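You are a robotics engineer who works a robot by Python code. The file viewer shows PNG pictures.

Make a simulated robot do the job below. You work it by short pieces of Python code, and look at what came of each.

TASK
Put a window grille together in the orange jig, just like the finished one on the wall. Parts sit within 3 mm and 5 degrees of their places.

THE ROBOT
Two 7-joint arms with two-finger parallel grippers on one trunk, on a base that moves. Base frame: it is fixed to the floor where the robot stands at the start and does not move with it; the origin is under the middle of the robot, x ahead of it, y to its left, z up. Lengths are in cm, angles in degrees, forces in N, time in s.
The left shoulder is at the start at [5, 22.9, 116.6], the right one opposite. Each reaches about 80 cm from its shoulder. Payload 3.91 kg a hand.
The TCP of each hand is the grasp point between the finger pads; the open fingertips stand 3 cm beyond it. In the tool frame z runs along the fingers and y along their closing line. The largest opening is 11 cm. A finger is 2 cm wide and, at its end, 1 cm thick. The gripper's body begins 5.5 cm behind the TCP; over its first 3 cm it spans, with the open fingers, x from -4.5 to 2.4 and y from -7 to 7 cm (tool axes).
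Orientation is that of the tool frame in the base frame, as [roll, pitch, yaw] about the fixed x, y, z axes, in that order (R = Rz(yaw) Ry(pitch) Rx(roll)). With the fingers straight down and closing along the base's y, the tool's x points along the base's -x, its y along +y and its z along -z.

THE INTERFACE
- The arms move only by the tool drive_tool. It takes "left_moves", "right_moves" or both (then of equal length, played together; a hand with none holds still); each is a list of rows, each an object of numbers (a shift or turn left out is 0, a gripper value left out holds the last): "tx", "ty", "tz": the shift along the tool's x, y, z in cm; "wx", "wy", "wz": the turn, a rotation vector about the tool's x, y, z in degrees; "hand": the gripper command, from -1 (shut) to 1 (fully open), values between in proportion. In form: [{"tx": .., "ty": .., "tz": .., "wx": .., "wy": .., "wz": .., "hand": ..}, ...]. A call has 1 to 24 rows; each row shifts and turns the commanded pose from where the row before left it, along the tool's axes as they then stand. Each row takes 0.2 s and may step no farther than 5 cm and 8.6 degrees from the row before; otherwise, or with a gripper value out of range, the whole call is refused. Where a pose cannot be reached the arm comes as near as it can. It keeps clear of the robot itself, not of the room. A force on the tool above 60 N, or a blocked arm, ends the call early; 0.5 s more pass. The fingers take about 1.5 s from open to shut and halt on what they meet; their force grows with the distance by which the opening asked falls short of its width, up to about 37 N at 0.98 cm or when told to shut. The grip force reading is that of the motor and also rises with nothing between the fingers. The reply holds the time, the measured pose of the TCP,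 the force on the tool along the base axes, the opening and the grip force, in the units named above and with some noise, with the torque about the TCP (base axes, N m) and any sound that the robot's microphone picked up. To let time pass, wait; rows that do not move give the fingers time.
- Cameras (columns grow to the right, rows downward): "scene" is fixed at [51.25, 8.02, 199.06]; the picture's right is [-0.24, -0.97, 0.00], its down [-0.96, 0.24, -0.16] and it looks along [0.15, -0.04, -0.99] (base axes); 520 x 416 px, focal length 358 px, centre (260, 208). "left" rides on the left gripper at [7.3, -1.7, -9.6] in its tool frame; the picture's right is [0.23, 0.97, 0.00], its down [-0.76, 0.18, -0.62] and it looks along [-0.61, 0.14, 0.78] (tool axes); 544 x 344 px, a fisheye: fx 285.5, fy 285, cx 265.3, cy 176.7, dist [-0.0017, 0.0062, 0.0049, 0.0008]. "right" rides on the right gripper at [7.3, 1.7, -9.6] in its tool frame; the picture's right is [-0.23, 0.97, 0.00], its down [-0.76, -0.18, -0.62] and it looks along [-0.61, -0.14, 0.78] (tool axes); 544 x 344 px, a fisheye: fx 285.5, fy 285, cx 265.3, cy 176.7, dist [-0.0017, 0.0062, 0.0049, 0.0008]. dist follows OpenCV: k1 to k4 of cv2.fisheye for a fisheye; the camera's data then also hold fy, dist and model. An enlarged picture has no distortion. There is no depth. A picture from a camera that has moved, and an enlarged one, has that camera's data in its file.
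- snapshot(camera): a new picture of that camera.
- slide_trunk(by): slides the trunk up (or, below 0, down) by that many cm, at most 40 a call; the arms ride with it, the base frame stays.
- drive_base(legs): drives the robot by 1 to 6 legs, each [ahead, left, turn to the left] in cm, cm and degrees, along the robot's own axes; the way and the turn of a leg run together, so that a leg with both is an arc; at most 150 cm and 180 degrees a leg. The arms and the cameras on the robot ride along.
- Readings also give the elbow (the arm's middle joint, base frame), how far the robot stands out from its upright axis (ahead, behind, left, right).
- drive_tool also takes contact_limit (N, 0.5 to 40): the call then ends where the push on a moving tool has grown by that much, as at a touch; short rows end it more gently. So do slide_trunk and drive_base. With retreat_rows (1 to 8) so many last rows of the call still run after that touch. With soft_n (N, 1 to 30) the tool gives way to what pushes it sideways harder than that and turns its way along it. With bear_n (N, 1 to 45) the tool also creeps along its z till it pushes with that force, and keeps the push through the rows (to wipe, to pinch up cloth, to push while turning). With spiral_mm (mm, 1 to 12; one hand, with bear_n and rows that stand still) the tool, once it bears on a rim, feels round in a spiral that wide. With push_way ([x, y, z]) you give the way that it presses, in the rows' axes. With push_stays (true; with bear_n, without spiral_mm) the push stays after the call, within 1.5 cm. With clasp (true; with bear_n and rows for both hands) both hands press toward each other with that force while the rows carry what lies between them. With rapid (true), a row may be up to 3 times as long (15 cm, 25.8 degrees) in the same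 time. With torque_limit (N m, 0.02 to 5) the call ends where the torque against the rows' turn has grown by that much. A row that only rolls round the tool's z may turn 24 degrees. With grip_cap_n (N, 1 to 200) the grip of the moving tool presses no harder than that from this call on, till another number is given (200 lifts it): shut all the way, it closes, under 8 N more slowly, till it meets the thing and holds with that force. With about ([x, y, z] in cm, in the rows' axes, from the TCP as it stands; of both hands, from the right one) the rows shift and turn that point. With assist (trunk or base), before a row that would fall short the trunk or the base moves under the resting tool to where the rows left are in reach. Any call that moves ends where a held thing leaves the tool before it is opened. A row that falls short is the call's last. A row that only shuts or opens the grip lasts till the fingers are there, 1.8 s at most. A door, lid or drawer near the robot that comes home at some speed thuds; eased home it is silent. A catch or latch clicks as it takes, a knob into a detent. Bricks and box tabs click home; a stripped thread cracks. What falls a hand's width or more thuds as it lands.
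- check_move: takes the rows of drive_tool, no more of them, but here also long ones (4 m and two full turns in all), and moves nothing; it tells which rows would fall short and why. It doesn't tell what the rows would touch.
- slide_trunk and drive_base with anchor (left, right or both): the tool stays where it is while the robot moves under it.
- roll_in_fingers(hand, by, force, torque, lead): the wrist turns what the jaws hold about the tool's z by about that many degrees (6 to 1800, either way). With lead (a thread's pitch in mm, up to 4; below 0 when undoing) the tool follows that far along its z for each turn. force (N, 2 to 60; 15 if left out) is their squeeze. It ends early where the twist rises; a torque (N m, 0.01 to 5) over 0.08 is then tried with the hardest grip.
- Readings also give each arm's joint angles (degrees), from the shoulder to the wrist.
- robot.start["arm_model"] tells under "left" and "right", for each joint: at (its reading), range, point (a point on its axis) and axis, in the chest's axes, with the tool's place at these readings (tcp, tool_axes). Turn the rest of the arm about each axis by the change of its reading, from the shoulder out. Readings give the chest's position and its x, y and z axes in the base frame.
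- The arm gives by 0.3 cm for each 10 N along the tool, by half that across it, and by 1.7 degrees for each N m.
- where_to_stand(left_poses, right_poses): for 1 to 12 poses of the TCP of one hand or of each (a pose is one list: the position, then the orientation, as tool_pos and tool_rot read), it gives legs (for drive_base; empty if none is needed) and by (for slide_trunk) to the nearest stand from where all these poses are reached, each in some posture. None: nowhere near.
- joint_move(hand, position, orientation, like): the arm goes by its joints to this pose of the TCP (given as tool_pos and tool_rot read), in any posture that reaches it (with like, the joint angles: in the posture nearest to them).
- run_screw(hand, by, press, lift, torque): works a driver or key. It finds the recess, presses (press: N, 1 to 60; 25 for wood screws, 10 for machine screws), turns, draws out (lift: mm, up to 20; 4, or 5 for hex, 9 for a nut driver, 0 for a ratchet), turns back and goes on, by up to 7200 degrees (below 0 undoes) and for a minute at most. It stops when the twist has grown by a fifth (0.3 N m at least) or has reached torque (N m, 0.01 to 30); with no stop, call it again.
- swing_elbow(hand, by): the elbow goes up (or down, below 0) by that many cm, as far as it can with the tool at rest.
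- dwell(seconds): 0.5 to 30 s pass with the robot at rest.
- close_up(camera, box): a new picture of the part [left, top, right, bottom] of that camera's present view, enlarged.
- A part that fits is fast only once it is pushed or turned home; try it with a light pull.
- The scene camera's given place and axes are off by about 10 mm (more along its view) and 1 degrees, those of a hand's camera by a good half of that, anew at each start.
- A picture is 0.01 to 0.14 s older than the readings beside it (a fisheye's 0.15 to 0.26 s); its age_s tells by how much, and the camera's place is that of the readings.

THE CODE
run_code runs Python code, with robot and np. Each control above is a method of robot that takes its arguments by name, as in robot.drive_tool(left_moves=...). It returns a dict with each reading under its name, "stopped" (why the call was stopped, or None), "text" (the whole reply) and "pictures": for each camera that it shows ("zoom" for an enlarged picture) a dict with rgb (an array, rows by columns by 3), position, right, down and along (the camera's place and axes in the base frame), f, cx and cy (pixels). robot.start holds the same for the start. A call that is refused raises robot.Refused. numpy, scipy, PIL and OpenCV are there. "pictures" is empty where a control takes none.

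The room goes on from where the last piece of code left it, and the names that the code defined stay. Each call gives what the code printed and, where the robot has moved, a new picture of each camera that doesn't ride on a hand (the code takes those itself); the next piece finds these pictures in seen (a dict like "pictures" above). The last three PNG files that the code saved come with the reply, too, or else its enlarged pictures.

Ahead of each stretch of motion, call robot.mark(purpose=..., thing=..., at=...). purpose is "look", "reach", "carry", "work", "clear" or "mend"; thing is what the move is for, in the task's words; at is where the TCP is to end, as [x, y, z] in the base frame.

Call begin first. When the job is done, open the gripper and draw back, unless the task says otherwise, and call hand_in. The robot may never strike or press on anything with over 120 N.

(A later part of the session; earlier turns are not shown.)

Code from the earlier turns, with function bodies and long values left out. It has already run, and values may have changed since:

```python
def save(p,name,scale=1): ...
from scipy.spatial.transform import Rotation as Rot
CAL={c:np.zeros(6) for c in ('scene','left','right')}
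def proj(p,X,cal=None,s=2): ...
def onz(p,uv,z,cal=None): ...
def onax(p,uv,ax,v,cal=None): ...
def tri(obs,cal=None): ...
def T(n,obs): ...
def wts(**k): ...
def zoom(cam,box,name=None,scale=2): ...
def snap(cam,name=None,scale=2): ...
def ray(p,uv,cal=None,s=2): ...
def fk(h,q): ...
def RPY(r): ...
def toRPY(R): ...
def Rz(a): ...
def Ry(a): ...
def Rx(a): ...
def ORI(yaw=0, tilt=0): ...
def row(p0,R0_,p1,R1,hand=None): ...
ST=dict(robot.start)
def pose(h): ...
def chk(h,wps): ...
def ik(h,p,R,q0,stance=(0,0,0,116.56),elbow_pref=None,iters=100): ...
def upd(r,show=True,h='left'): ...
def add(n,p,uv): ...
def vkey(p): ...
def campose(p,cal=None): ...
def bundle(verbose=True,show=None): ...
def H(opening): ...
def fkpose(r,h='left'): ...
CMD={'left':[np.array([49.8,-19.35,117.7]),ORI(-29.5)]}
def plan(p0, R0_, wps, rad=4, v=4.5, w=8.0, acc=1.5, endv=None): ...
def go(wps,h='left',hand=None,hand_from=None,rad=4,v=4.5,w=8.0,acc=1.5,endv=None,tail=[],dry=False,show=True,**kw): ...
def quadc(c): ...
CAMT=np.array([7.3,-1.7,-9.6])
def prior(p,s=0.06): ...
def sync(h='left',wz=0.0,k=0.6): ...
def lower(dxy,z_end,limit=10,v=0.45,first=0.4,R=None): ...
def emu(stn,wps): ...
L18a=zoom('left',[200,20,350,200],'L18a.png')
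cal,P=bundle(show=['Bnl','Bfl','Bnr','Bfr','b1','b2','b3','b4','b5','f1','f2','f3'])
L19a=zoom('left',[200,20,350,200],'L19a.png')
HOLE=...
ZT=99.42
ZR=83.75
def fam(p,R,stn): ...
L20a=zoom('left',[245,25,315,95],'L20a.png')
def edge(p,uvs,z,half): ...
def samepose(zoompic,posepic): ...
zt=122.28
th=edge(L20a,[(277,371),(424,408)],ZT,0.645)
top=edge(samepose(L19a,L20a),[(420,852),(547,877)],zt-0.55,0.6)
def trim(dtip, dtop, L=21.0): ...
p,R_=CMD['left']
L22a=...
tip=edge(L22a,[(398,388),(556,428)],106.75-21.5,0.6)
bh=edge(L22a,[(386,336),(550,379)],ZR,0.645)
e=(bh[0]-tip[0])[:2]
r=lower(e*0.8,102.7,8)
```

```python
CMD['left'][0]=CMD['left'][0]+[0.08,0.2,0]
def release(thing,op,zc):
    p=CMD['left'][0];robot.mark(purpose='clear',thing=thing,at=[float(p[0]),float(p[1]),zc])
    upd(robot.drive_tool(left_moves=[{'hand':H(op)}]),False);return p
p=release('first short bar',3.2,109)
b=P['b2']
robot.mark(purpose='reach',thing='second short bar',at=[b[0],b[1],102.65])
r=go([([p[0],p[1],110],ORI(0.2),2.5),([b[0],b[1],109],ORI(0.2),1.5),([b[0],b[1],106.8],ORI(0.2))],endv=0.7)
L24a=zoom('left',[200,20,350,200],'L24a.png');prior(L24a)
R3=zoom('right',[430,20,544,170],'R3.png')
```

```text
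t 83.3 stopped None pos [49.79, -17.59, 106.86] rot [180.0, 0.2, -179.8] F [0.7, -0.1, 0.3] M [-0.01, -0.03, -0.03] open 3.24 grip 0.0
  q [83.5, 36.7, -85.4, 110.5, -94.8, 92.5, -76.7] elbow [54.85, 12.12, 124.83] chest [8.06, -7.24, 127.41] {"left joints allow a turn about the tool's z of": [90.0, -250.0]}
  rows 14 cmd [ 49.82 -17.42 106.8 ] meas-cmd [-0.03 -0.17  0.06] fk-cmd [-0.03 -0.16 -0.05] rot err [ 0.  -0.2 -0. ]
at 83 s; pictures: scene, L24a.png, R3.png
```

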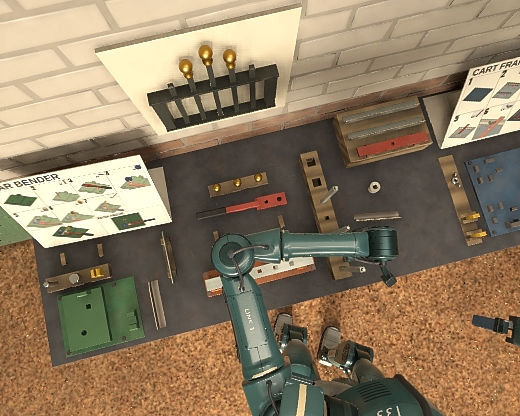

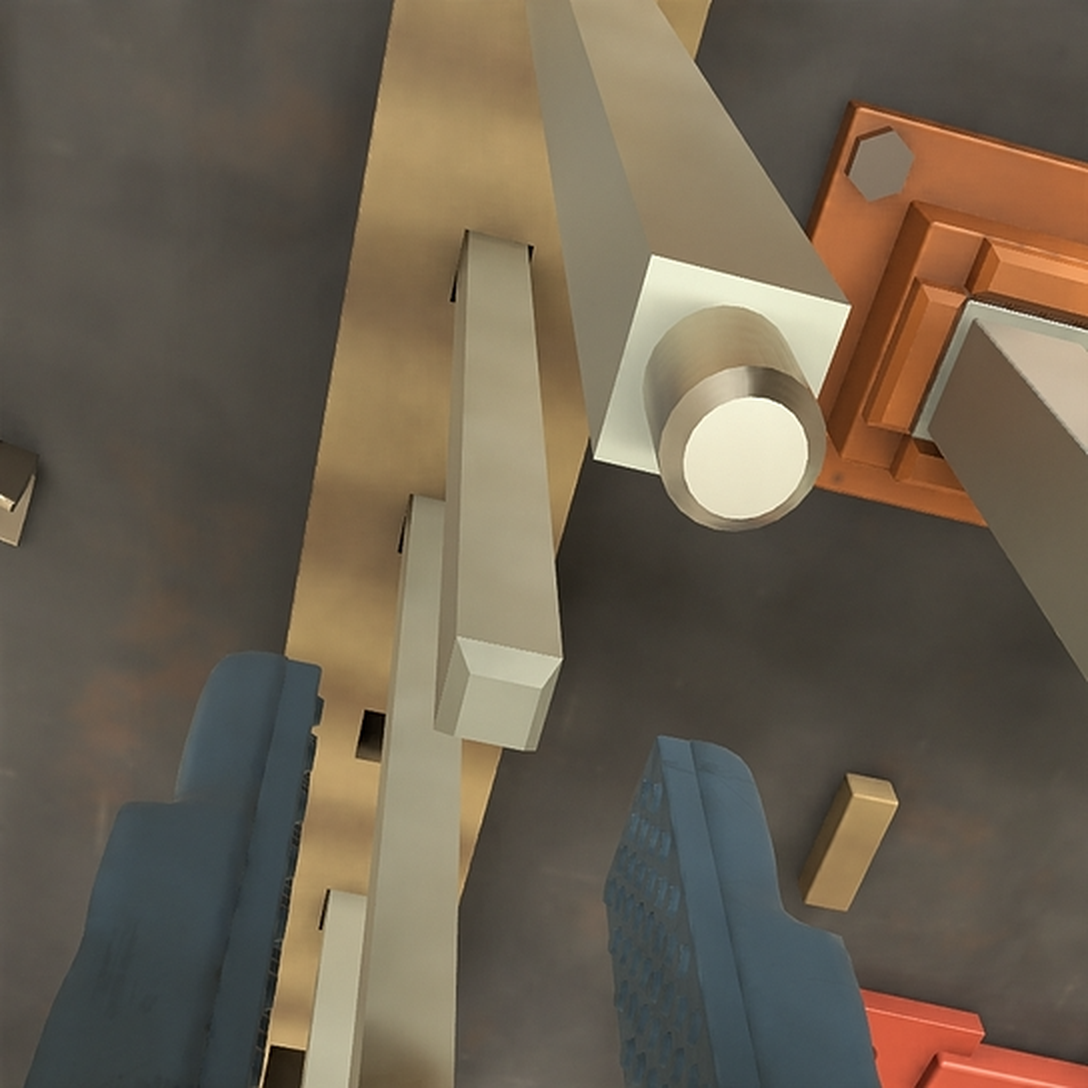

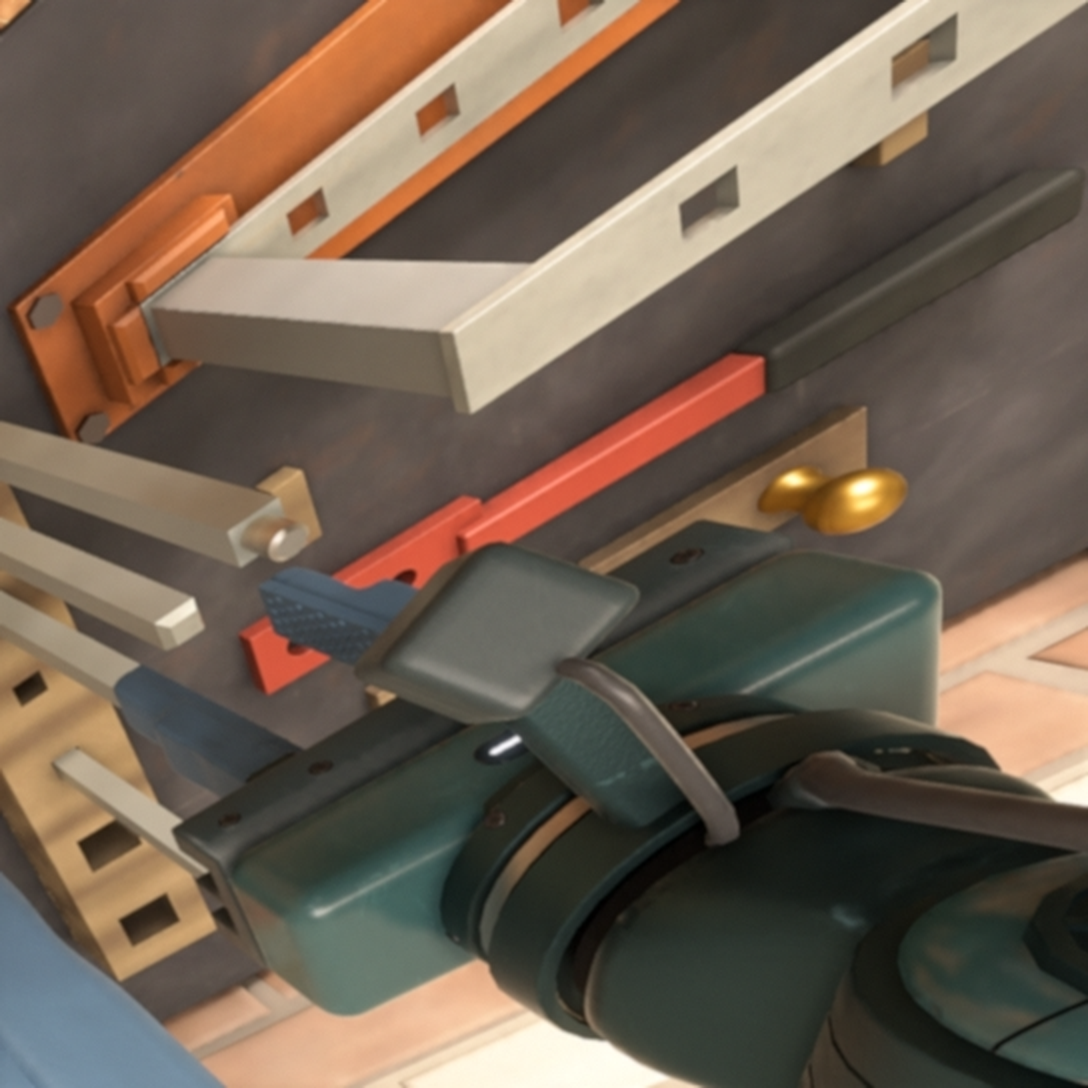

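```python
print('camera corner',onax(R3,(357,672),1,-20.0),onax(R3,(357,672),1,-21),'bracket',onax(R3,(610,820),1,-18.8))
rel=lambda p,X: X-(campose(p)[0]-RPY(ST['left_tool_rot'])@(CAMT+np.array([[0.2274,0.9738,0],[-0.7622,0.1777,-0.6224],[-0.6061,0.1419,0.7827]]).T@CAL['left'][:3]))
t=edge(L24a,[(456,636),(563,658)],102.1,0.6);print(t,rel(L24a,t[0]))
print('ref gripped',rel(L19a,edge(L19a,[(420,852),(547,877)],102.1,0.6)[0]))
d=rel(L24a,t[0]);p=CMD['left'][0]
assert onax(R3,(357,672),1,-20.0)[2]>114.3 and np.abs(d[:2]).max()<0.4
g=p[:2]+d[:2]
r=go([([*g,105.5],ORI(0.2)),([*g,102.65],ORI(0.2))],acc=1.2,endv=0.6,tail=[{'hand':-1}])
GB=CMD['left'][0].copy()
L25a=zoom('left',[200,20,350,200],'L25a.png');prior(L25a)
```

```text
camera corner [ 43.33 -20.   115.27] [ 41.49 -21.   117.27] bracket [ 46.79 -18.8  118.99]
(array([ 49.77, -17.2 , 102.1 ]), np.float64(1.2162786133042127), np.float64(0.5639436031234605)) [-0.06  0.34 -4.7 ]
ref gripped [ 0.01  0.05 -0.55]
t 85.2 stopped None pos [49.76, -17.22, 102.68] rot [-179.9, 0.1, -179.8] F [0.1, 0.1, 0.0] M [-0.03, -0.01, -0.01] open 1.17 grip 36.9
  q [79.3, 37.3, -88.1, 110.4, -99.7, 88.6, -77.2] elbow [54.55, 12.49, 122.46] chest [8.06, -7.24, 127.4] {"left joints allow a turn about the tool's z of": [90.0, -260.0]}
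  rows 6 cmd [ 49.76 -17.08 102.65] meas-cmd [ 0.   -0.14  0.03] fk-cmd [-0.07 -0.1  -0.03] rot err [-0.1 -0.1 -0. ]
at 85 s; pictures: scene, L25a.png
```

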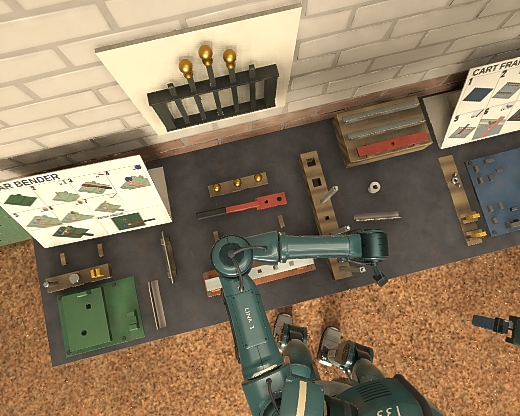

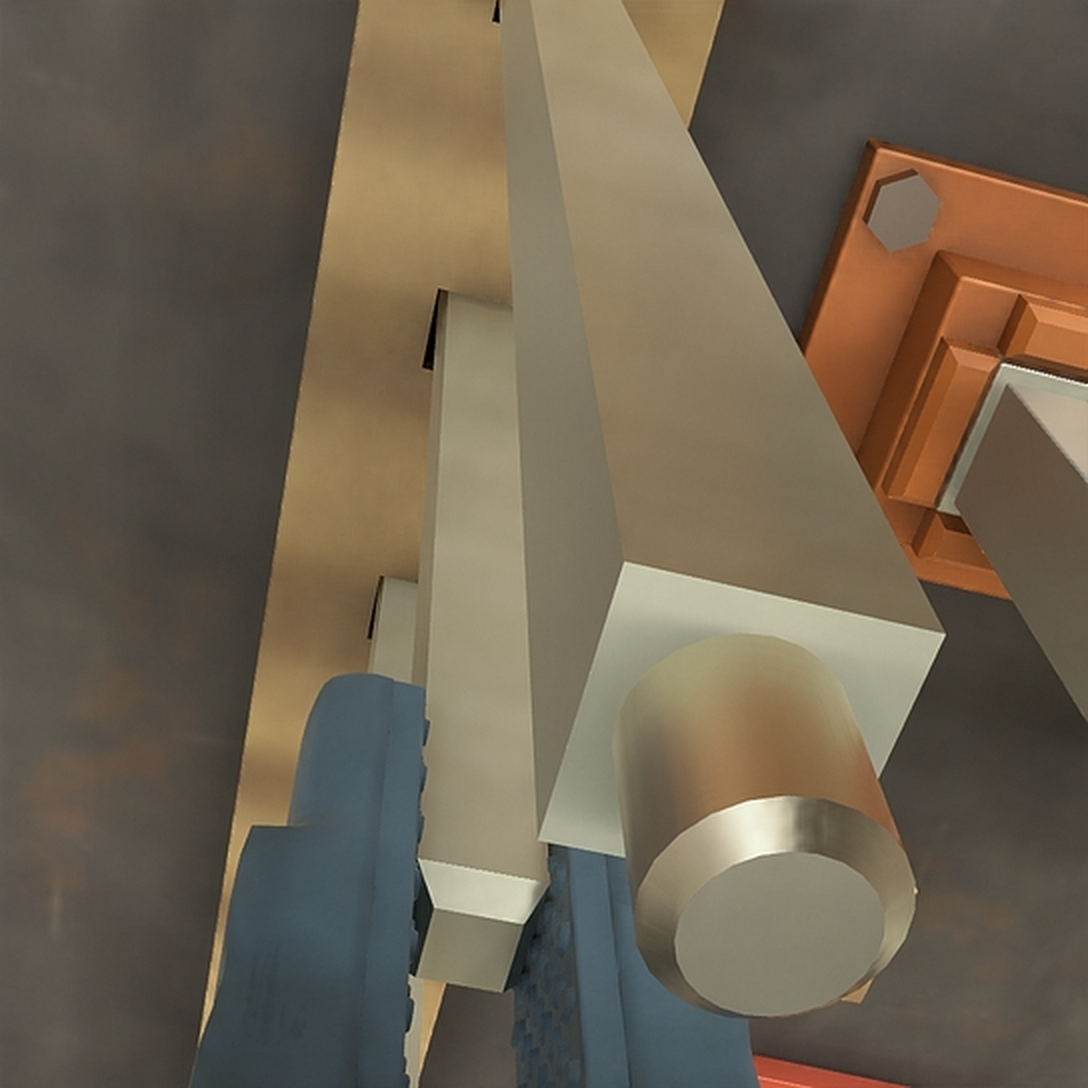

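```python
robot.mark(purpose='carry',thing='second short bar through the rightmost holes',at=[*HOLE[5],103.15])
r=go([([GB[0],GB[1],123.3],ORI(0.2),6),([*(HOLE[5]+[0,0.1]),122.3],ORI(0.3))],acc=1.0,endv=0.5)
L26a=zoom('left',[240,25,310,95],'L26a.png');prior(L26a)
R4=zoom('right',[480,0,544,100],'R4.png')
```

```text
t 88.5 stopped None pos [49.79, -1.19, 122.41] rot [180.0, 0.1, -179.8] F [0.3, -0.5, -2.8] M [0.01, 0.0, 0.01] open 1.17 grip 36.2
  q [104.8, 65.9, -77.4, 125.5, -69.3, 107.3, -86.8] elbow [49.09, 27.22, 131.75] chest [8.08, -7.09, 127.63] {"left joints allow a turn about the tool's z of": [80.0, -260.0]}
  rows 15 cmd [ 49.86  -1.32 122.3 ] meas-cmd [-0.07  0.13  0.11] fk-cmd [-0.11  0.2  -0.  ] rot err [ 0.  -0.1 -0.1]
at 89 s; pictures: scene, L26a.png, R4.png
```

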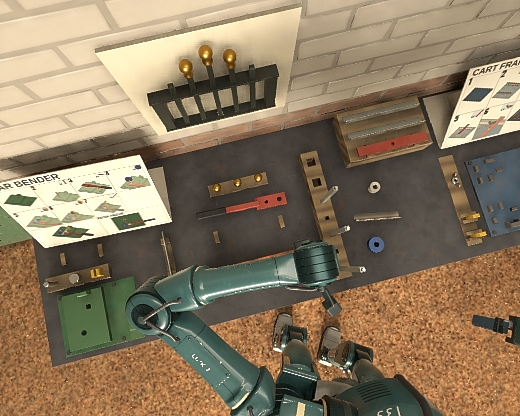

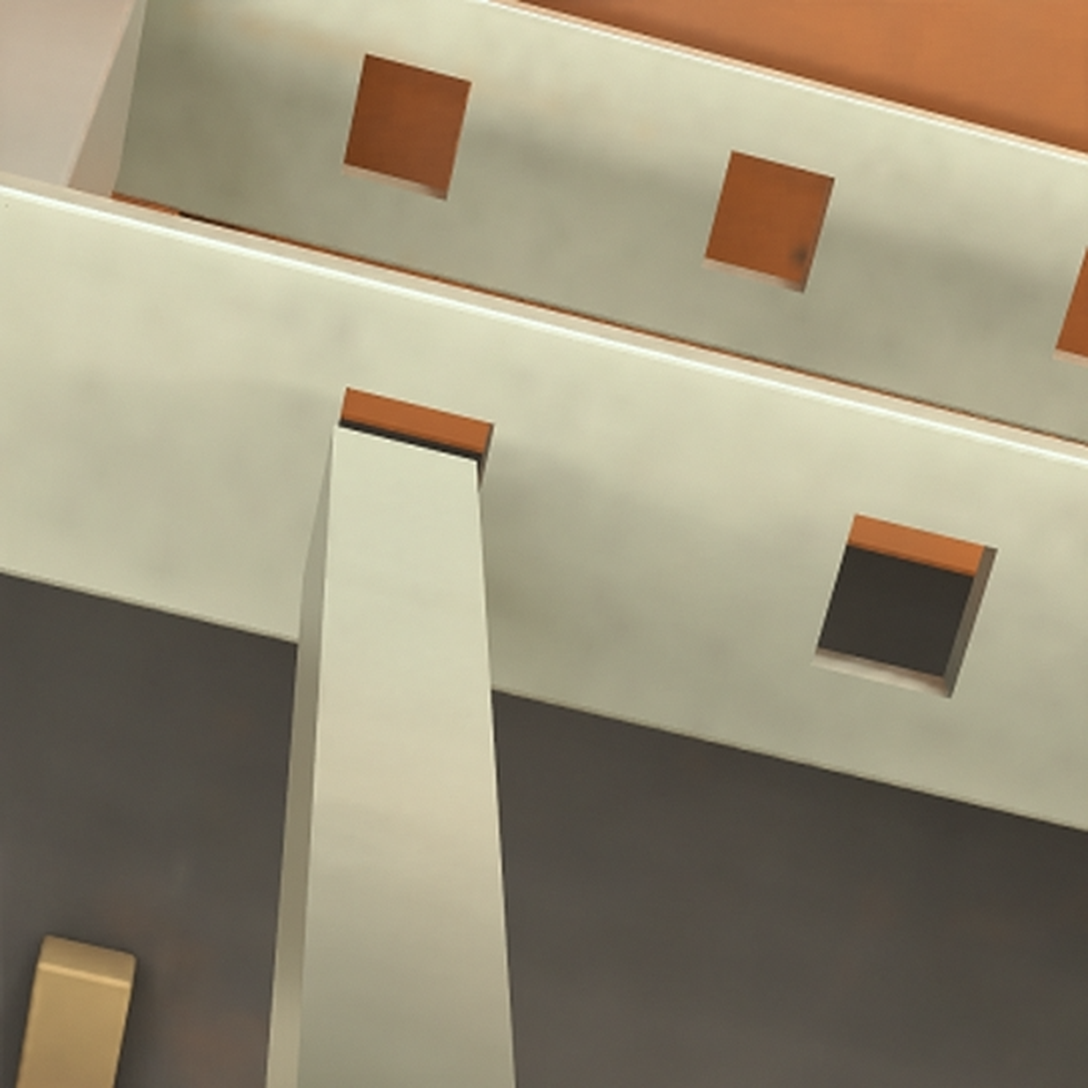

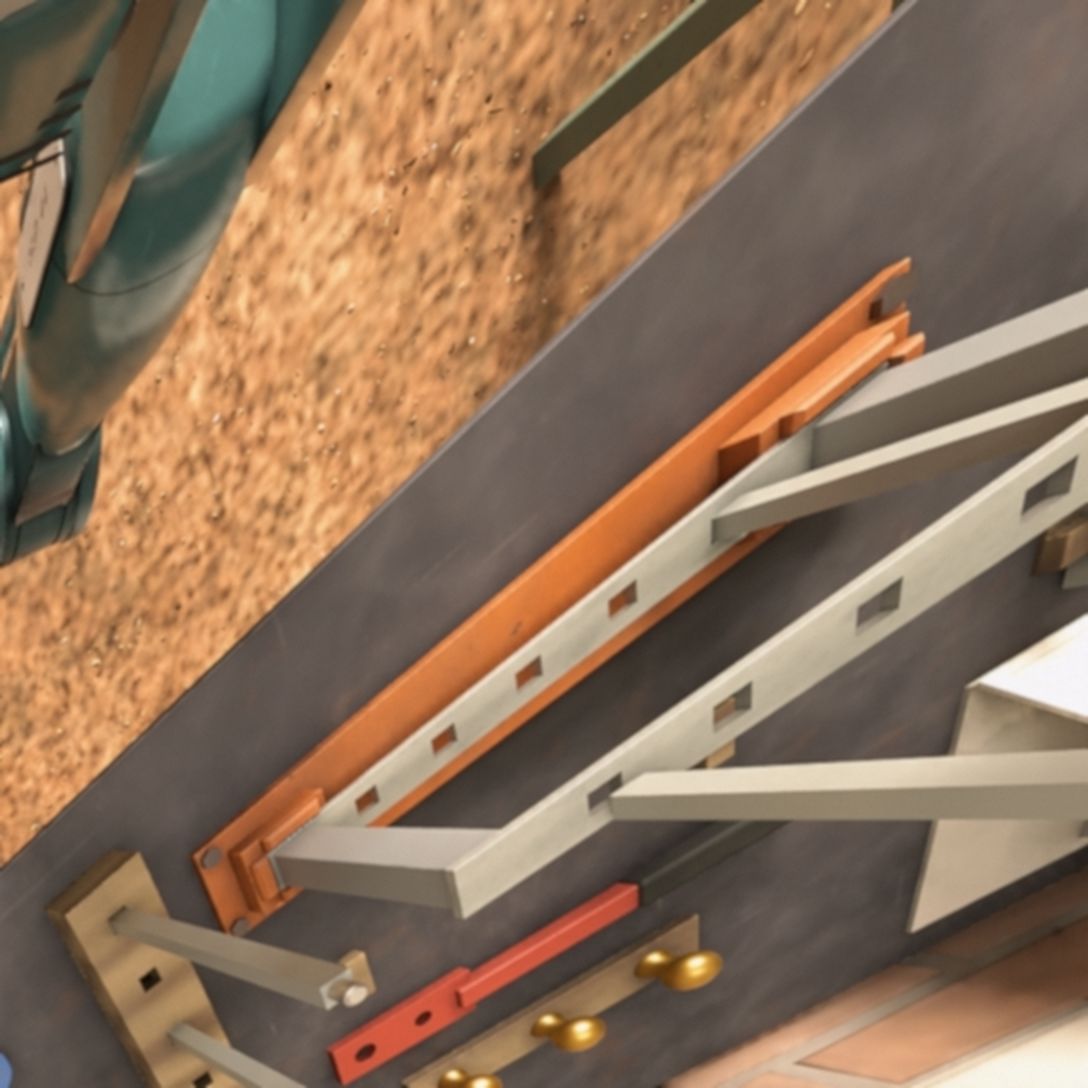

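```python
def align(pic,tipuv,thuv,bhuv,toppic,topuv,topdz,below):
    # below: distance from the TCP down to the bar's lower chamfer edge
    zt=(CMD['left'][0][2]*2+ST['left_tool_pos'][2]+fkpose(ST)[0][2])/4
    tip=edge(pic,tipuv,zt-below,0.6);th=edge(pic,thuv,ZT,0.645);bh=edge(pic,bhuv,ZR,0.645);top=edge(samepose(toppic,pic),topuv,zt+topdz,0.6)
    for n,v in zip(('tip','th','bh','top'),(tip,th,bh,top)): print(n,v[0],round(v[1],3),round(v[2],2))
    s=(th[0]-bh[0])[:2]/(ZT-ZR)*0.5
    dtip=(th[0]-tip[0])[:2];dtop=th[0][:2]+s*(zt-ZT)-(top[0][:2]-[0.08,0.02])
    print('dtip',dtip,'dtop',dtop);assert np.abs(dtip).max()<0.6 and np.abs(dtop).max()<0.6
    return dtip,dtop
def thread(dtip,dtop,below):
    z0=CMD['left'][0][2];F0=np.array(ST['left_contact_force'])
    r=lower(dtop,ZT+below-1.4,5,R=trim(dtip,dtop,below))
    assert not r['stopped'] and np.linalg.norm(np.array(r['left_contact_force'])-F0)<3
    p,R_=CMD['left']
    r=go([([p[0],p[1],ZR+below+1.35],R_)],v=1.8,acc=0.6,endv=0.35)
dtip,dtop=align(L26a,[(336,425),(477,460)],[(347,387),(495,424)],[(367,54),(472,82)],L25a,[(419,857),(547,883)],-0.55,21.5)
thread(dtip,dtop,21.5)
L27a=zoom('left',[240,30,300,90],'L27a.png');prior(L27a)
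```

```text
tip [ 49.75  -1.23 100.83] 1.186 0.25
th [49.81 -1.1  99.42] 1.292 0.24
bh [49.78 -1.09 83.75] 1.279 0.08
top [ 49.86  -1.18 121.78] 1.179 -0.71
dtip [0.06 0.13] dtop [0.06 0.09]
stopped:  pos [49.86, -1.13, 119.59] fk [ 49.91  -1.04 119.5 ] rot [-179.9, 0.2, -179.8] F [0.1, 0.7, -2.6] M [-0.03, -0.03, -0.01] open 1.17 []
t 92.9 stopped None pos [49.98, -1.17, 106.57] rot [180.0, 0.1, -179.8] F [-0.7, 0.5, -1.9] M [0.0, -0.01, 0.01] open 1.17 grip 36.9
  q [85.6, 70.1, -89.7, 131.8, -93.8, 88.1, -88.4] elbow [48.53, 29.22, 126.63] chest [8.14, -7.28, 127.71] {"left joints allow a turn about the tool's z of": [80.0, -260.0]}
  rows 12 cmd [ 49.92  -1.23 106.6 ] meas-cmd [ 0.06  0.06 -0.03] fk-cmd [ 0.04 -0.07  0.05] rot err [-0.11 -0.09 -0.1 ]
at 93 s; pictures: scene, L27a.png
```

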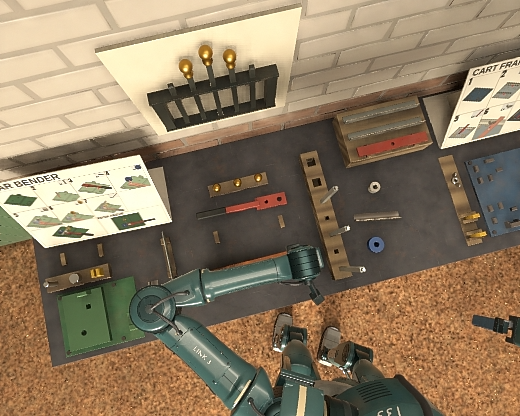

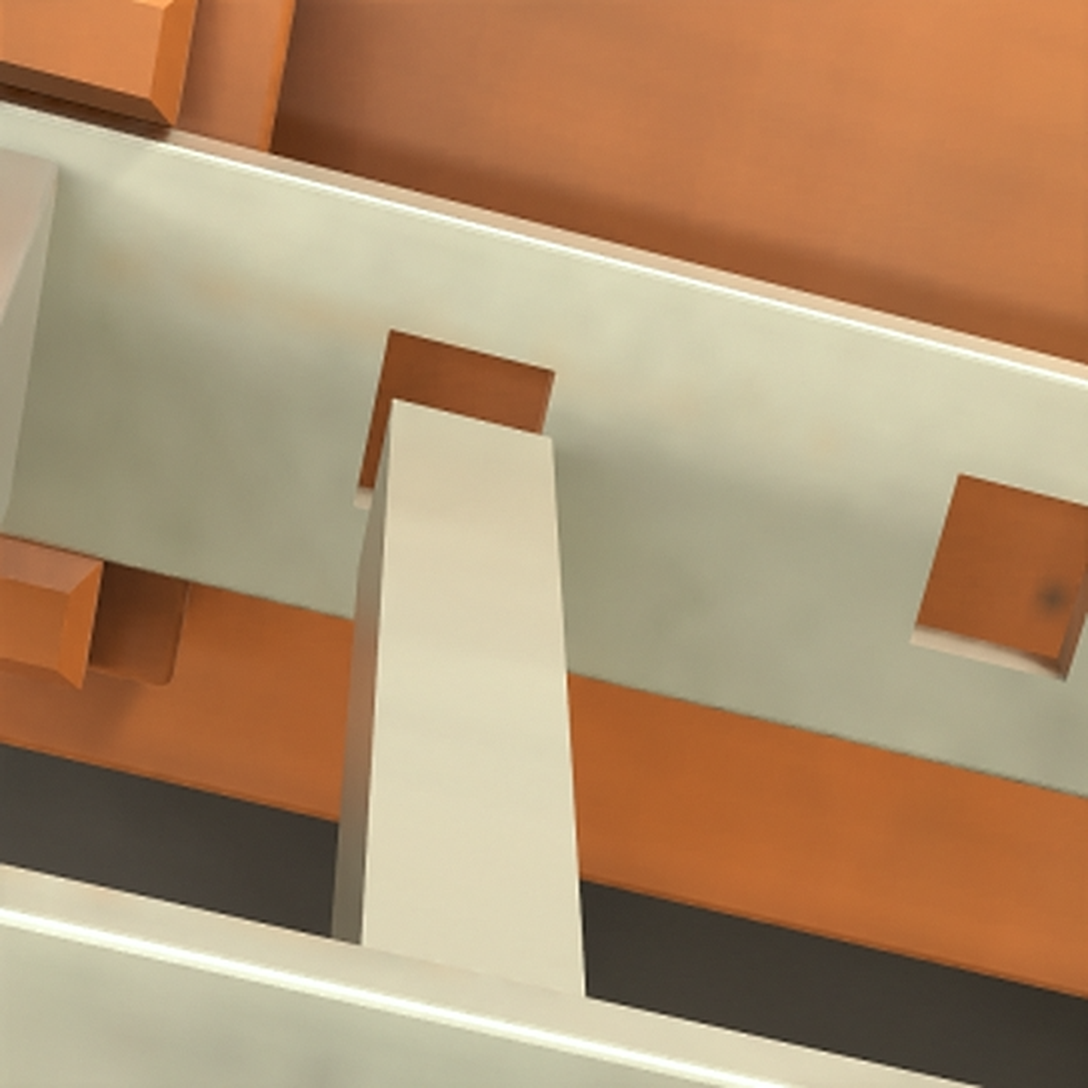

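```python
def seat(pic,tipuv,bhuv,below):
    zt=(CMD['left'][0][2]*2+ST['left_tool_pos'][2]+fkpose(ST)[0][2])/4
    tip=edge(pic,tipuv,zt-below,0.6);bh=edge(pic,bhuv,ZR,0.645)
    e=(bh[0]-tip[0])[:2];print(e);assert np.abs(e).max()<0.28
    zf=81.17+0.5+below
    r=lower(e*0.7,zf-0.45,8)
    assert r['stopped'] and abs(CMD['left'][0][2]-zf)<0.25,'not at depth'
seat(L27a,[(393,398),(552,438)],[(392,329),(556,371)],21.5)
p=release('second short bar',3.2,109)
b=P['b5']+[0,0.15,0]
robot.mark(purpose='reach',thing='first medium bar',at=[b[0],b[1],102.65])
r=go([([p[0],p[1],111],ORI(0.2),3),([b[0],b[1],110.8],ORI(0.2))],endv=0.7)
L28a=zoom('left',[200,20,350,200],'L28a.png');prior(L28a)
```

```text
[-0.1  -0.03]
stopped: stopped in row 9 (left hand): the force on the tool changed by as much pos [49.86, -1.28, 103.08] fk [ 49.82  -1.27 103.2 ] rot [180.0, 0.1, -179.8] F [-0.3, 0.1, -0.7] M [-0.02, 0.01, 0.01] open 1.17 []
t 99.1 stopped None pos [66.33, -17.08, 110.69] rot [180.0, 0.1, -179.8] F [0.4, -1.4, -0.5] M [0.0, 0.01, 0.01] open 3.24 grip 0.1
  q [91.9, 34.1, -88.7, 75.6, -89.2, 92.6, -108.6] elbow [54.84, 10.61, 128.48] chest [8.01, -7.18, 127.5] {"left joints allow a turn about the tool's z of": [60.0, -280.0]}
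  rows 12 cmd [ 66.3 -17.2 110.8] meas-cmd [ 0.03  0.12 -0.11] fk-cmd [0.02 0.1  0.06] rot err [ 0.  -0.1 -0. ]
at 99 s; pictures: scene, L28a.png
```

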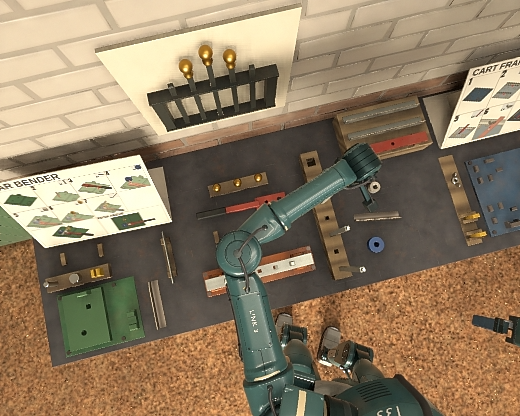

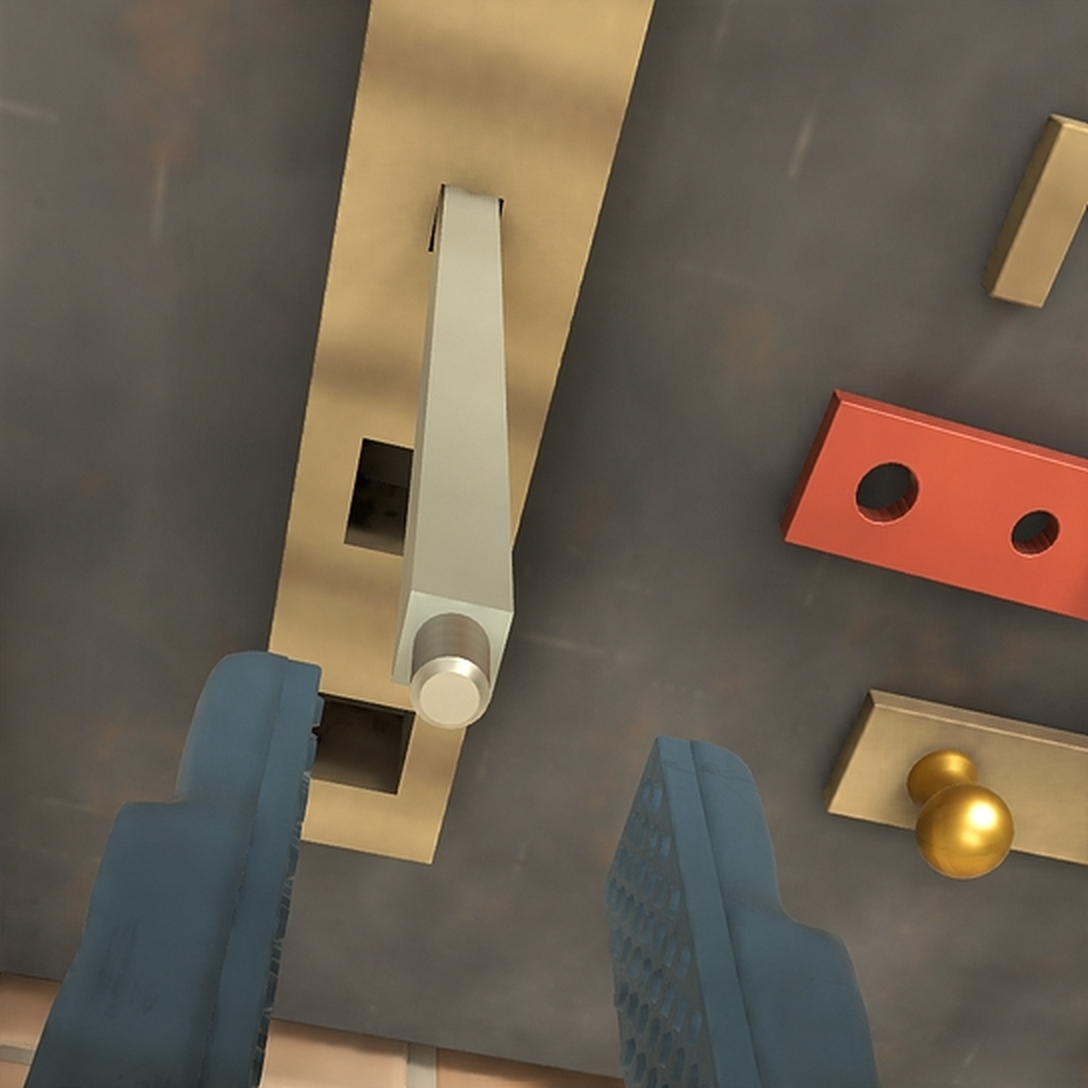

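```python
def grab(pic,uvs,z,zg,name):
    t=edge(pic,uvs,z,0.6);d=rel(pic,t[0])-[0.01,0.05,0];print(t,d);assert np.abs(d[:2]).max()<0.5
    p=CMD['left'][0];g=p[:2]+d[:2]
    r=go([([*g,p[2]-1.5],ORI(0.2)),([*g,zg],ORI(0.2))],acc=1.2,endv=0.6,tail=[{'hand':-1}])
    assert 1.0<r['left_opening']<1.3
    z_=zoom('left',[200,20,350,230],name);prior(z_);return CMD['left'][0].copy(),z_
GB,L29a=grab(L28a,[(411,591),(514,612)],105.15,102.65,'L29a.png')
robot.mark(purpose='carry',thing='first medium bar through the second holes from the left',at=[*HOLE[2],103.15])
r=go([([GB[0],GB[1],110.5],ORI(0.2),2.8),([56.5,8,122.45],ORI(0.3),3),([*(HOLE[2]+[0,0.15]),122.3],ORI(0.3))],acc=1.0,endv=0.5)
L30a=zoom('left',[240,25,310,95],'L30a.png');prior(L30a)
```

```text
(array([ 66.33, -17.39, 105.15]), np.float64(1.2109437512344126), np.float64(0.9413524017307698)) [-0.05 -0.28 -5.65]
t 101.5 stopped None pos [66.14, -17.31, 102.59] rot [180.0, 0.1, -179.8] F [-0.1, -0.3, 0.7] M [0.04, 0.02, 0.01] open 1.17 grip 36.6
  q [84.1, 33.2, -91.3, 74.5, -93.6, 84.3, -108.7] elbow [54.86, 10.27, 124.77] chest [8.01, -7.19, 127.5] {"left joints allow a turn about the tool's z of": [60.0, -280.0]}
  rows 8 cmd [ 66.25 -17.48 102.65] meas-cmd [-0.11  0.17 -0.06] fk-cmd [-0.12  0.08 -0.07] rot err [ 0.  -0.1 -0. ]
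t 105.4 stopped None pos [49.77, 12.47, 122.35] rot [180.0, 0.1, -179.8] F [-0.3, -0.2, -2.4] M [-0.03, -0.01, -0.01] open 1.17 grip 37.2
  q [105.8, 93.3, -73.5, 129.7, -68.9, 114.8, -109.2] elbow [38.83, 37.25, 127.89] chest [8.18, -7.16, 127.45] {"left joints allow a turn about the tool's z of": [60.0, -280.0]}
  rows 17 cmd [ 49.78  12.23 122.3 ] meas-cmd [-0.01  0.24  0.05] fk-cmd [ 0.15  0.24 -0.  ] rot err [ 0.  -0.1 -0.1]
at 105 s; pictures: scene, L29a.png, L30a.png
```

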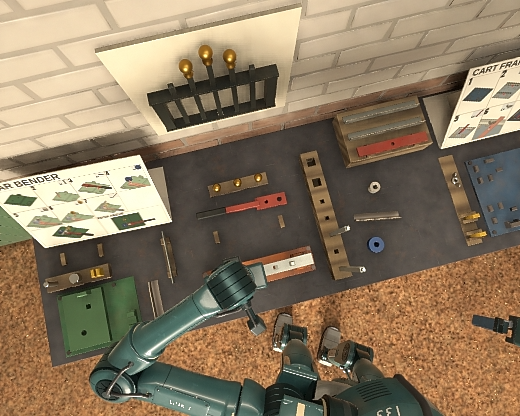

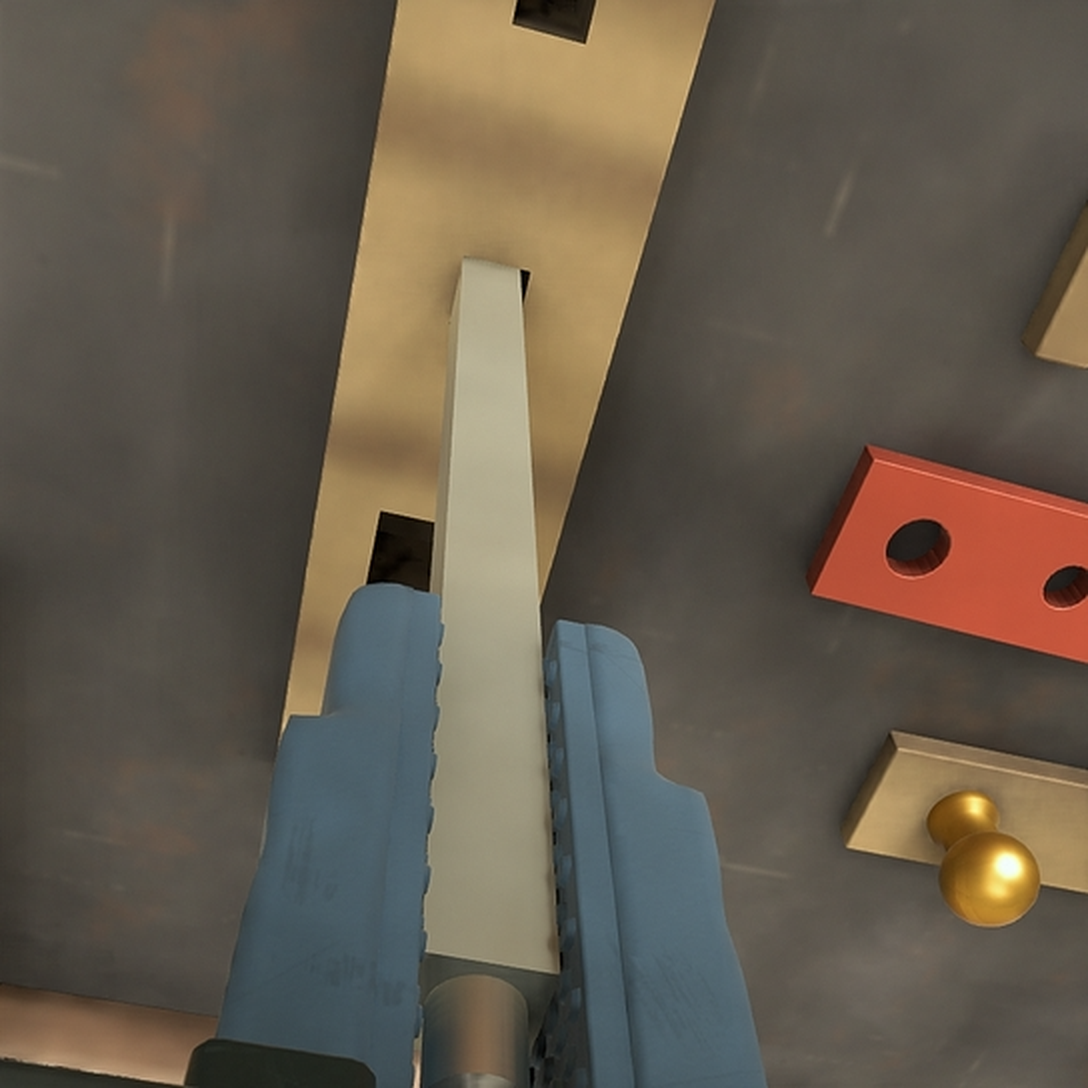

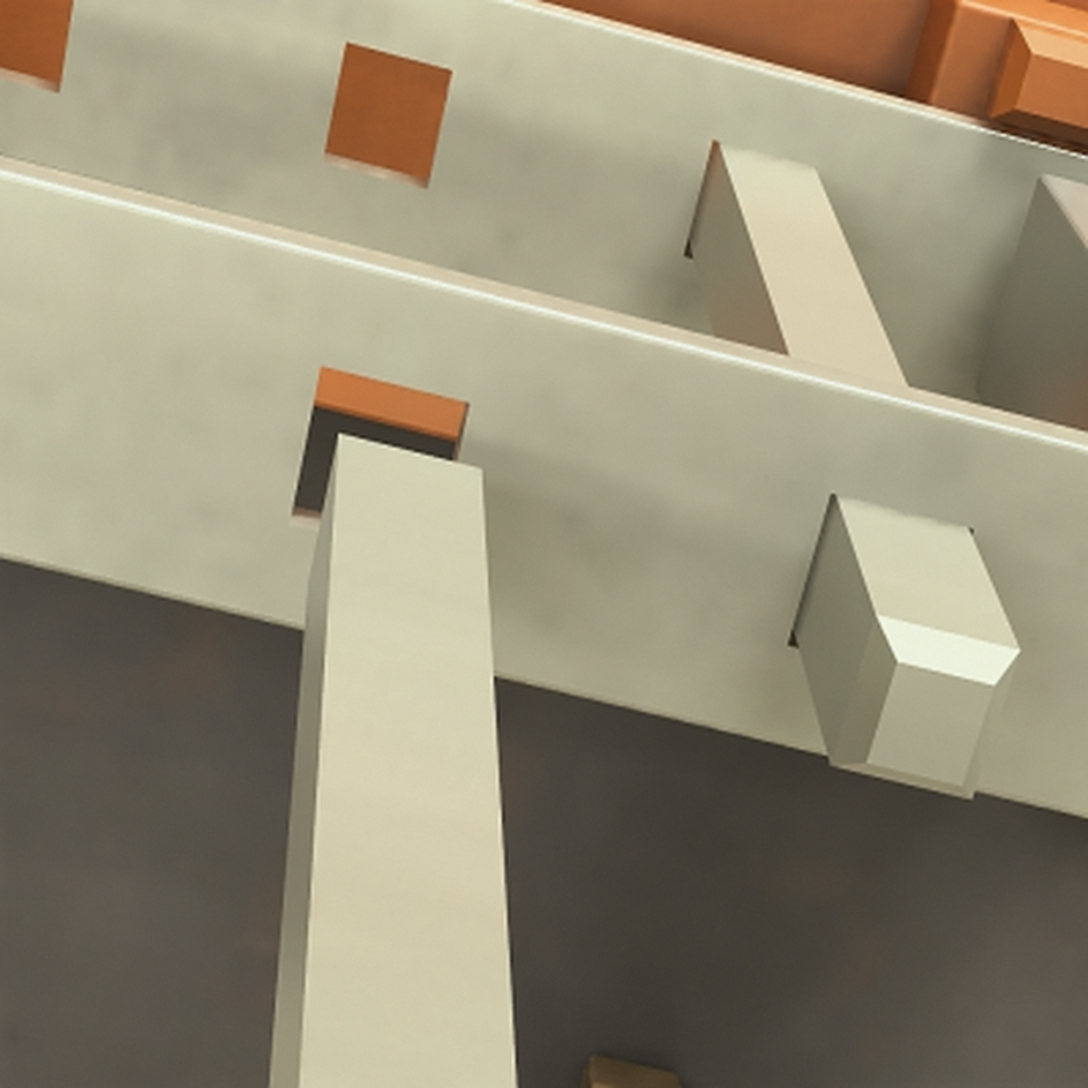

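```python
dtip,dtop=align(L30a,[(339,433),(482,468)],[(323,366),(470,403)],[(348,42),(453,70)],L25a,[(419,857),(547,883)],-0.55,21.45)
thread(dtip,dtop,21.45)
L31a=zoom('left',[240,30,300,90],'L31a.png');prior(L31a)
```

```text
tip [ 49.91  12.39 100.86] 1.202 0.54
th [49.82 12.23 99.42] 1.278 0.31
bh [49.87 12.21 83.75] 1.275 0.22
top [ 49.93  12.42 121.76] 1.18 -0.55
dtip [-0.09 -0.16] dtop [-0.06 -0.16]
stopped:  pos [49.81, 12.13, 119.4] fk [ 49.83  12.18 119.4 ] rot [179.9, 0.2, -179.9] F [0.0, 1.0, -3.0] M [0.12, -0.06, 0.05] open 1.17 []
t 109.9 stopped None pos [49.75, 12.1, 106.49] rot [-179.9, 0.1, -179.9] F [0.2, 0.5, -2.1] M [0.1, -0.07, 0.0] open 1.17 grip 36.7
  q [92.5, 100.2, -97.0, 137.0, -93.7, 87.1, -113.2] elbow [35.98, 38.86, 127.27] chest [8.08, -7.21, 127.49] {"left joints allow a turn about the tool's z of": [50.0, -280.0]}
  rows 12 cmd [ 49.72  12.07 106.55] meas-cmd [ 0.03  0.03 -0.06] fk-cmd [ 0.03 -0.04 -0.05] rot err [-0.11 -0.17 -0.2 ]
at 110 s; pictures: scene, L31a.png
```

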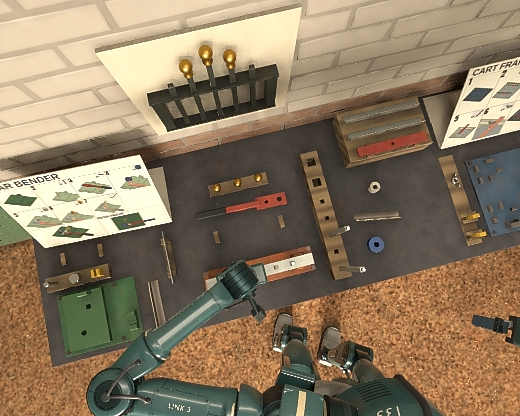

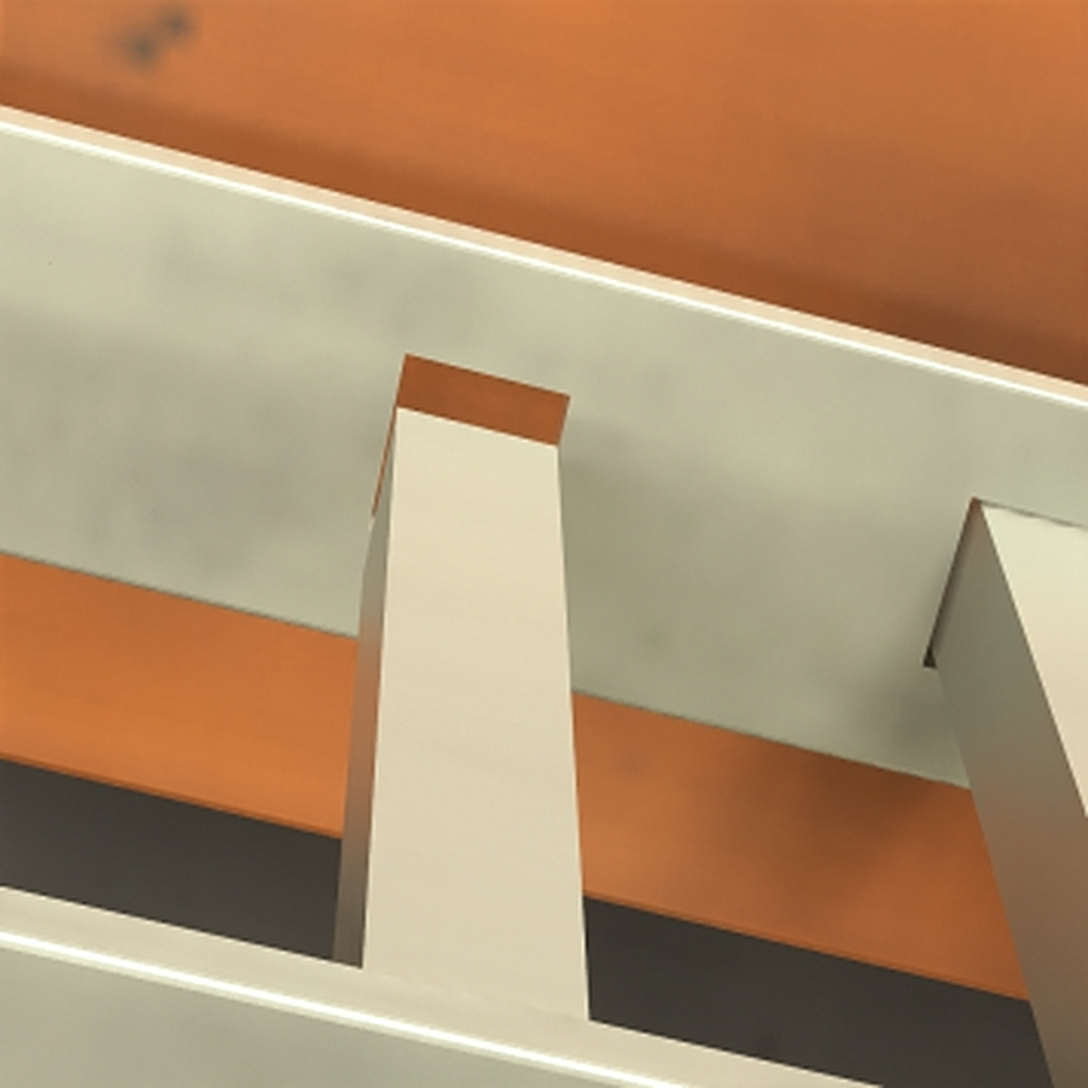

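```python
seat(L31a,[(398,406),(558,446)],[(406,353),(571,395)],21.45)
p=release('first medium bar',3.2,111)
b=P['b3']+[0,0.1,0]
robot.mark(purpose='reach',thing='second medium bar',at=[b[0],b[1],103.2])
r=go([([p[0],p[1],113],ORI(0.2),2.7),([b[0],b[1],110.8],ORI(0.2))],endv=0.7)
L32a=zoom('left',[200,20,350,200],'L32a.png');prior(L32a)
```

```text
[-0.01  0.06]
stopped: stopped in row 9 (left hand): the force on the tool changed by as much pos [49.66, 12.23, 103.17] fk [ 49.77  12.15 103.05] rot [-179.9, 0.1, -179.8] F [0.1, 0.1, -2.4] M [0.02, 0.03, 0.07] open 1.17 []
t 116.3 stopped None pos [55.25, -17.16, 110.63] rot [-179.9, 0.1, -179.8] F [0.2, -0.5, -1.0] M [0.0, 0.0, 0.01] open 3.15 grip 0.0
  q [93.3, 38.2, -90.3, 101.3, -87.1, 91.2, -87.0] elbow [54.84, 12.7, 128.95] chest [7.98, -7.32, 127.4] {"left joints allow a turn about the tool's z of": [80.0, -260.0]}
  rows 14 cmd [ 55.32 -17.28 110.8 ] meas-cmd [-0.07  0.12 -0.17] fk-cmd [-0.22 -0.04 -0.21] rot err [-0.1 -0.1 -0. ]
at 116 s; pictures: scene, L32a.png
```

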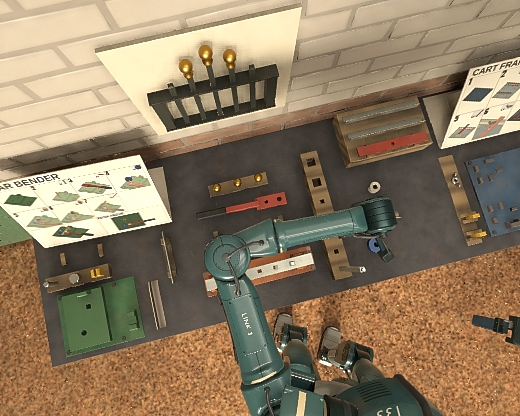

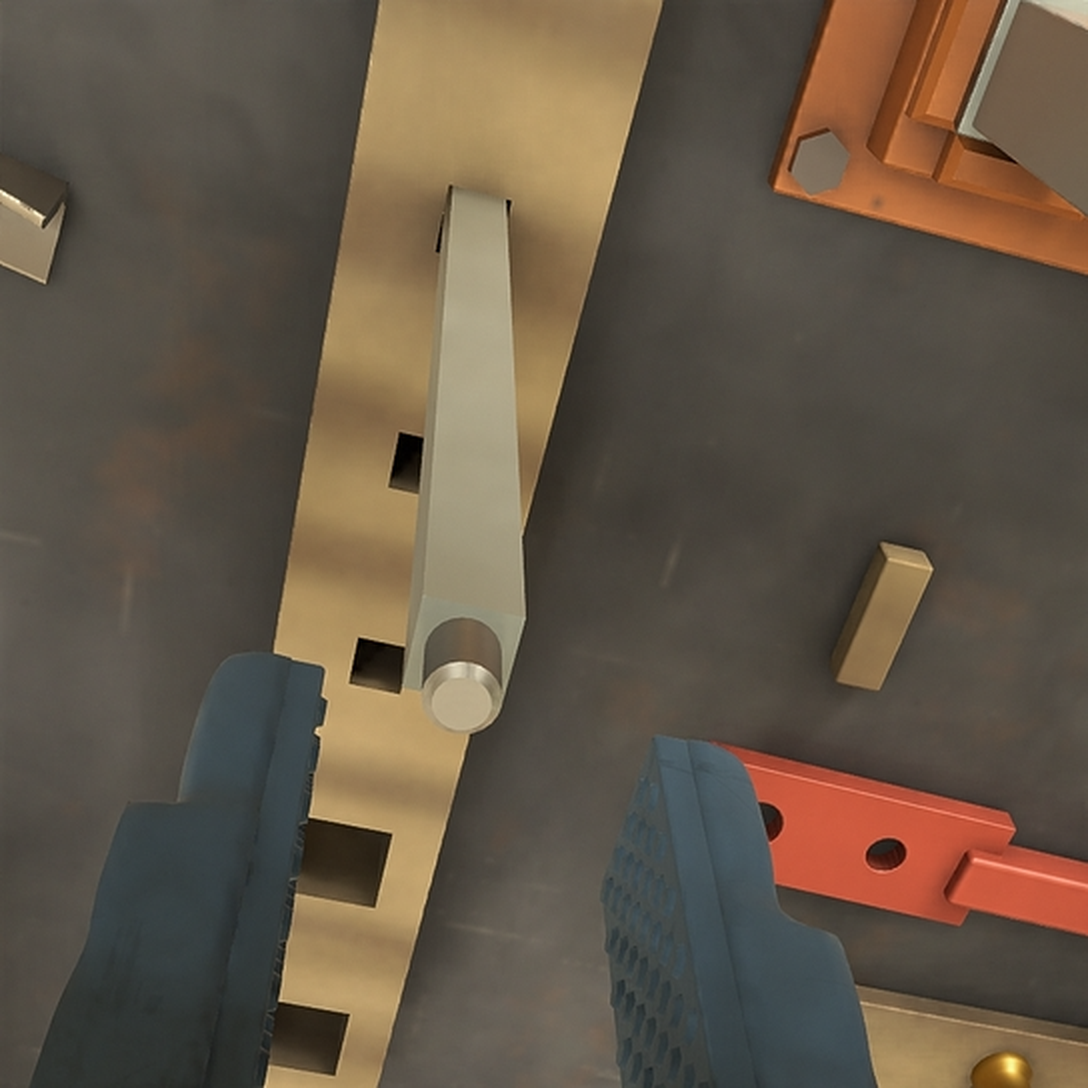

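```python
CMD['left'][0]=CMD['left'][0]+[-0.08,0.03,-0.12]
GB,L33a=grab(L32a,[(422,597),(526,618)],105.15,103.2,None)
zest=lambda:(CMD['left'][0][2]*2+ST['left_tool_pos'][2]+fkpose(ST)[0][2])/4
BEL=zest()-81.15;print(BEL)
robot.mark(purpose='carry',thing='second medium bar through the second holes from the right',at=[*HOLE[4],103.7])
r=go([([GB[0],GB[1],111.2],ORI(0.2),2.8),([55.3,2.2,123.3],ORI(0.3),2.5),([*(HOLE[4]+[0,0.1]),122.85],ORI(0.3))],acc=1.0,endv=0.5)
L34a=zoom('left',[240,25,310,95],'L34a.png');prior(L34a)
```

```text
(array([ 55.22, -17.3 , 105.15]), np.float64(1.2196999687228633), np.float64(1.2059619988089474)) [-0.05 -0.09 -5.54]
t 118.6 stopped None pos [55.26, -17.21, 103.09] rot [180.0, 0.0, -179.8] F [0.4, 0.3, -0.5] M [0.01, 0.01, 0.03] open 1.19 grip 37.1
  q [85.9, 37.7, -94.1, 100.3, -94.5, 84.1, -87.1] elbow [54.61, 12.67, 125.65] chest [7.98, -7.33, 127.4] {"left joints allow a turn about the tool's z of": [80.0, -260.0]}
  rows 8 cmd [ 55.19 -17.34 103.2 ] meas-cmd [ 0.07  0.13 -0.11] fk-cmd [ 0.04 -0.06 -0.03] rot err [ 0.  0. -0.]
22.01521227859817
t 121.9 stopped None pos [49.96, 3.17, 122.94] rot [-179.9, 0.1, -179.8] F [-0.5, 0.3, -2.3] M [0.01, 0.04, 0.03] open 1.15 grip 37.2
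  q [108.8, 74.6, -78.9, 127.4, -67.3, 109.5, -92.8] elbow [46.26, 31.02, 131.19] chest [8.19, -7.14, 127.52] {"left joints allow a turn about the tool's z of": [80.0, -260.0]}
  rows 15 cmd [ 49.83   3.18 122.85] meas-cmd [ 0.13 -0.01  0.09] fk-cmd [0.14 0.04 0.07] rot err [-0.1 -0.1 -0.1]
at 122 s; pictures: scene, L34a.png
```

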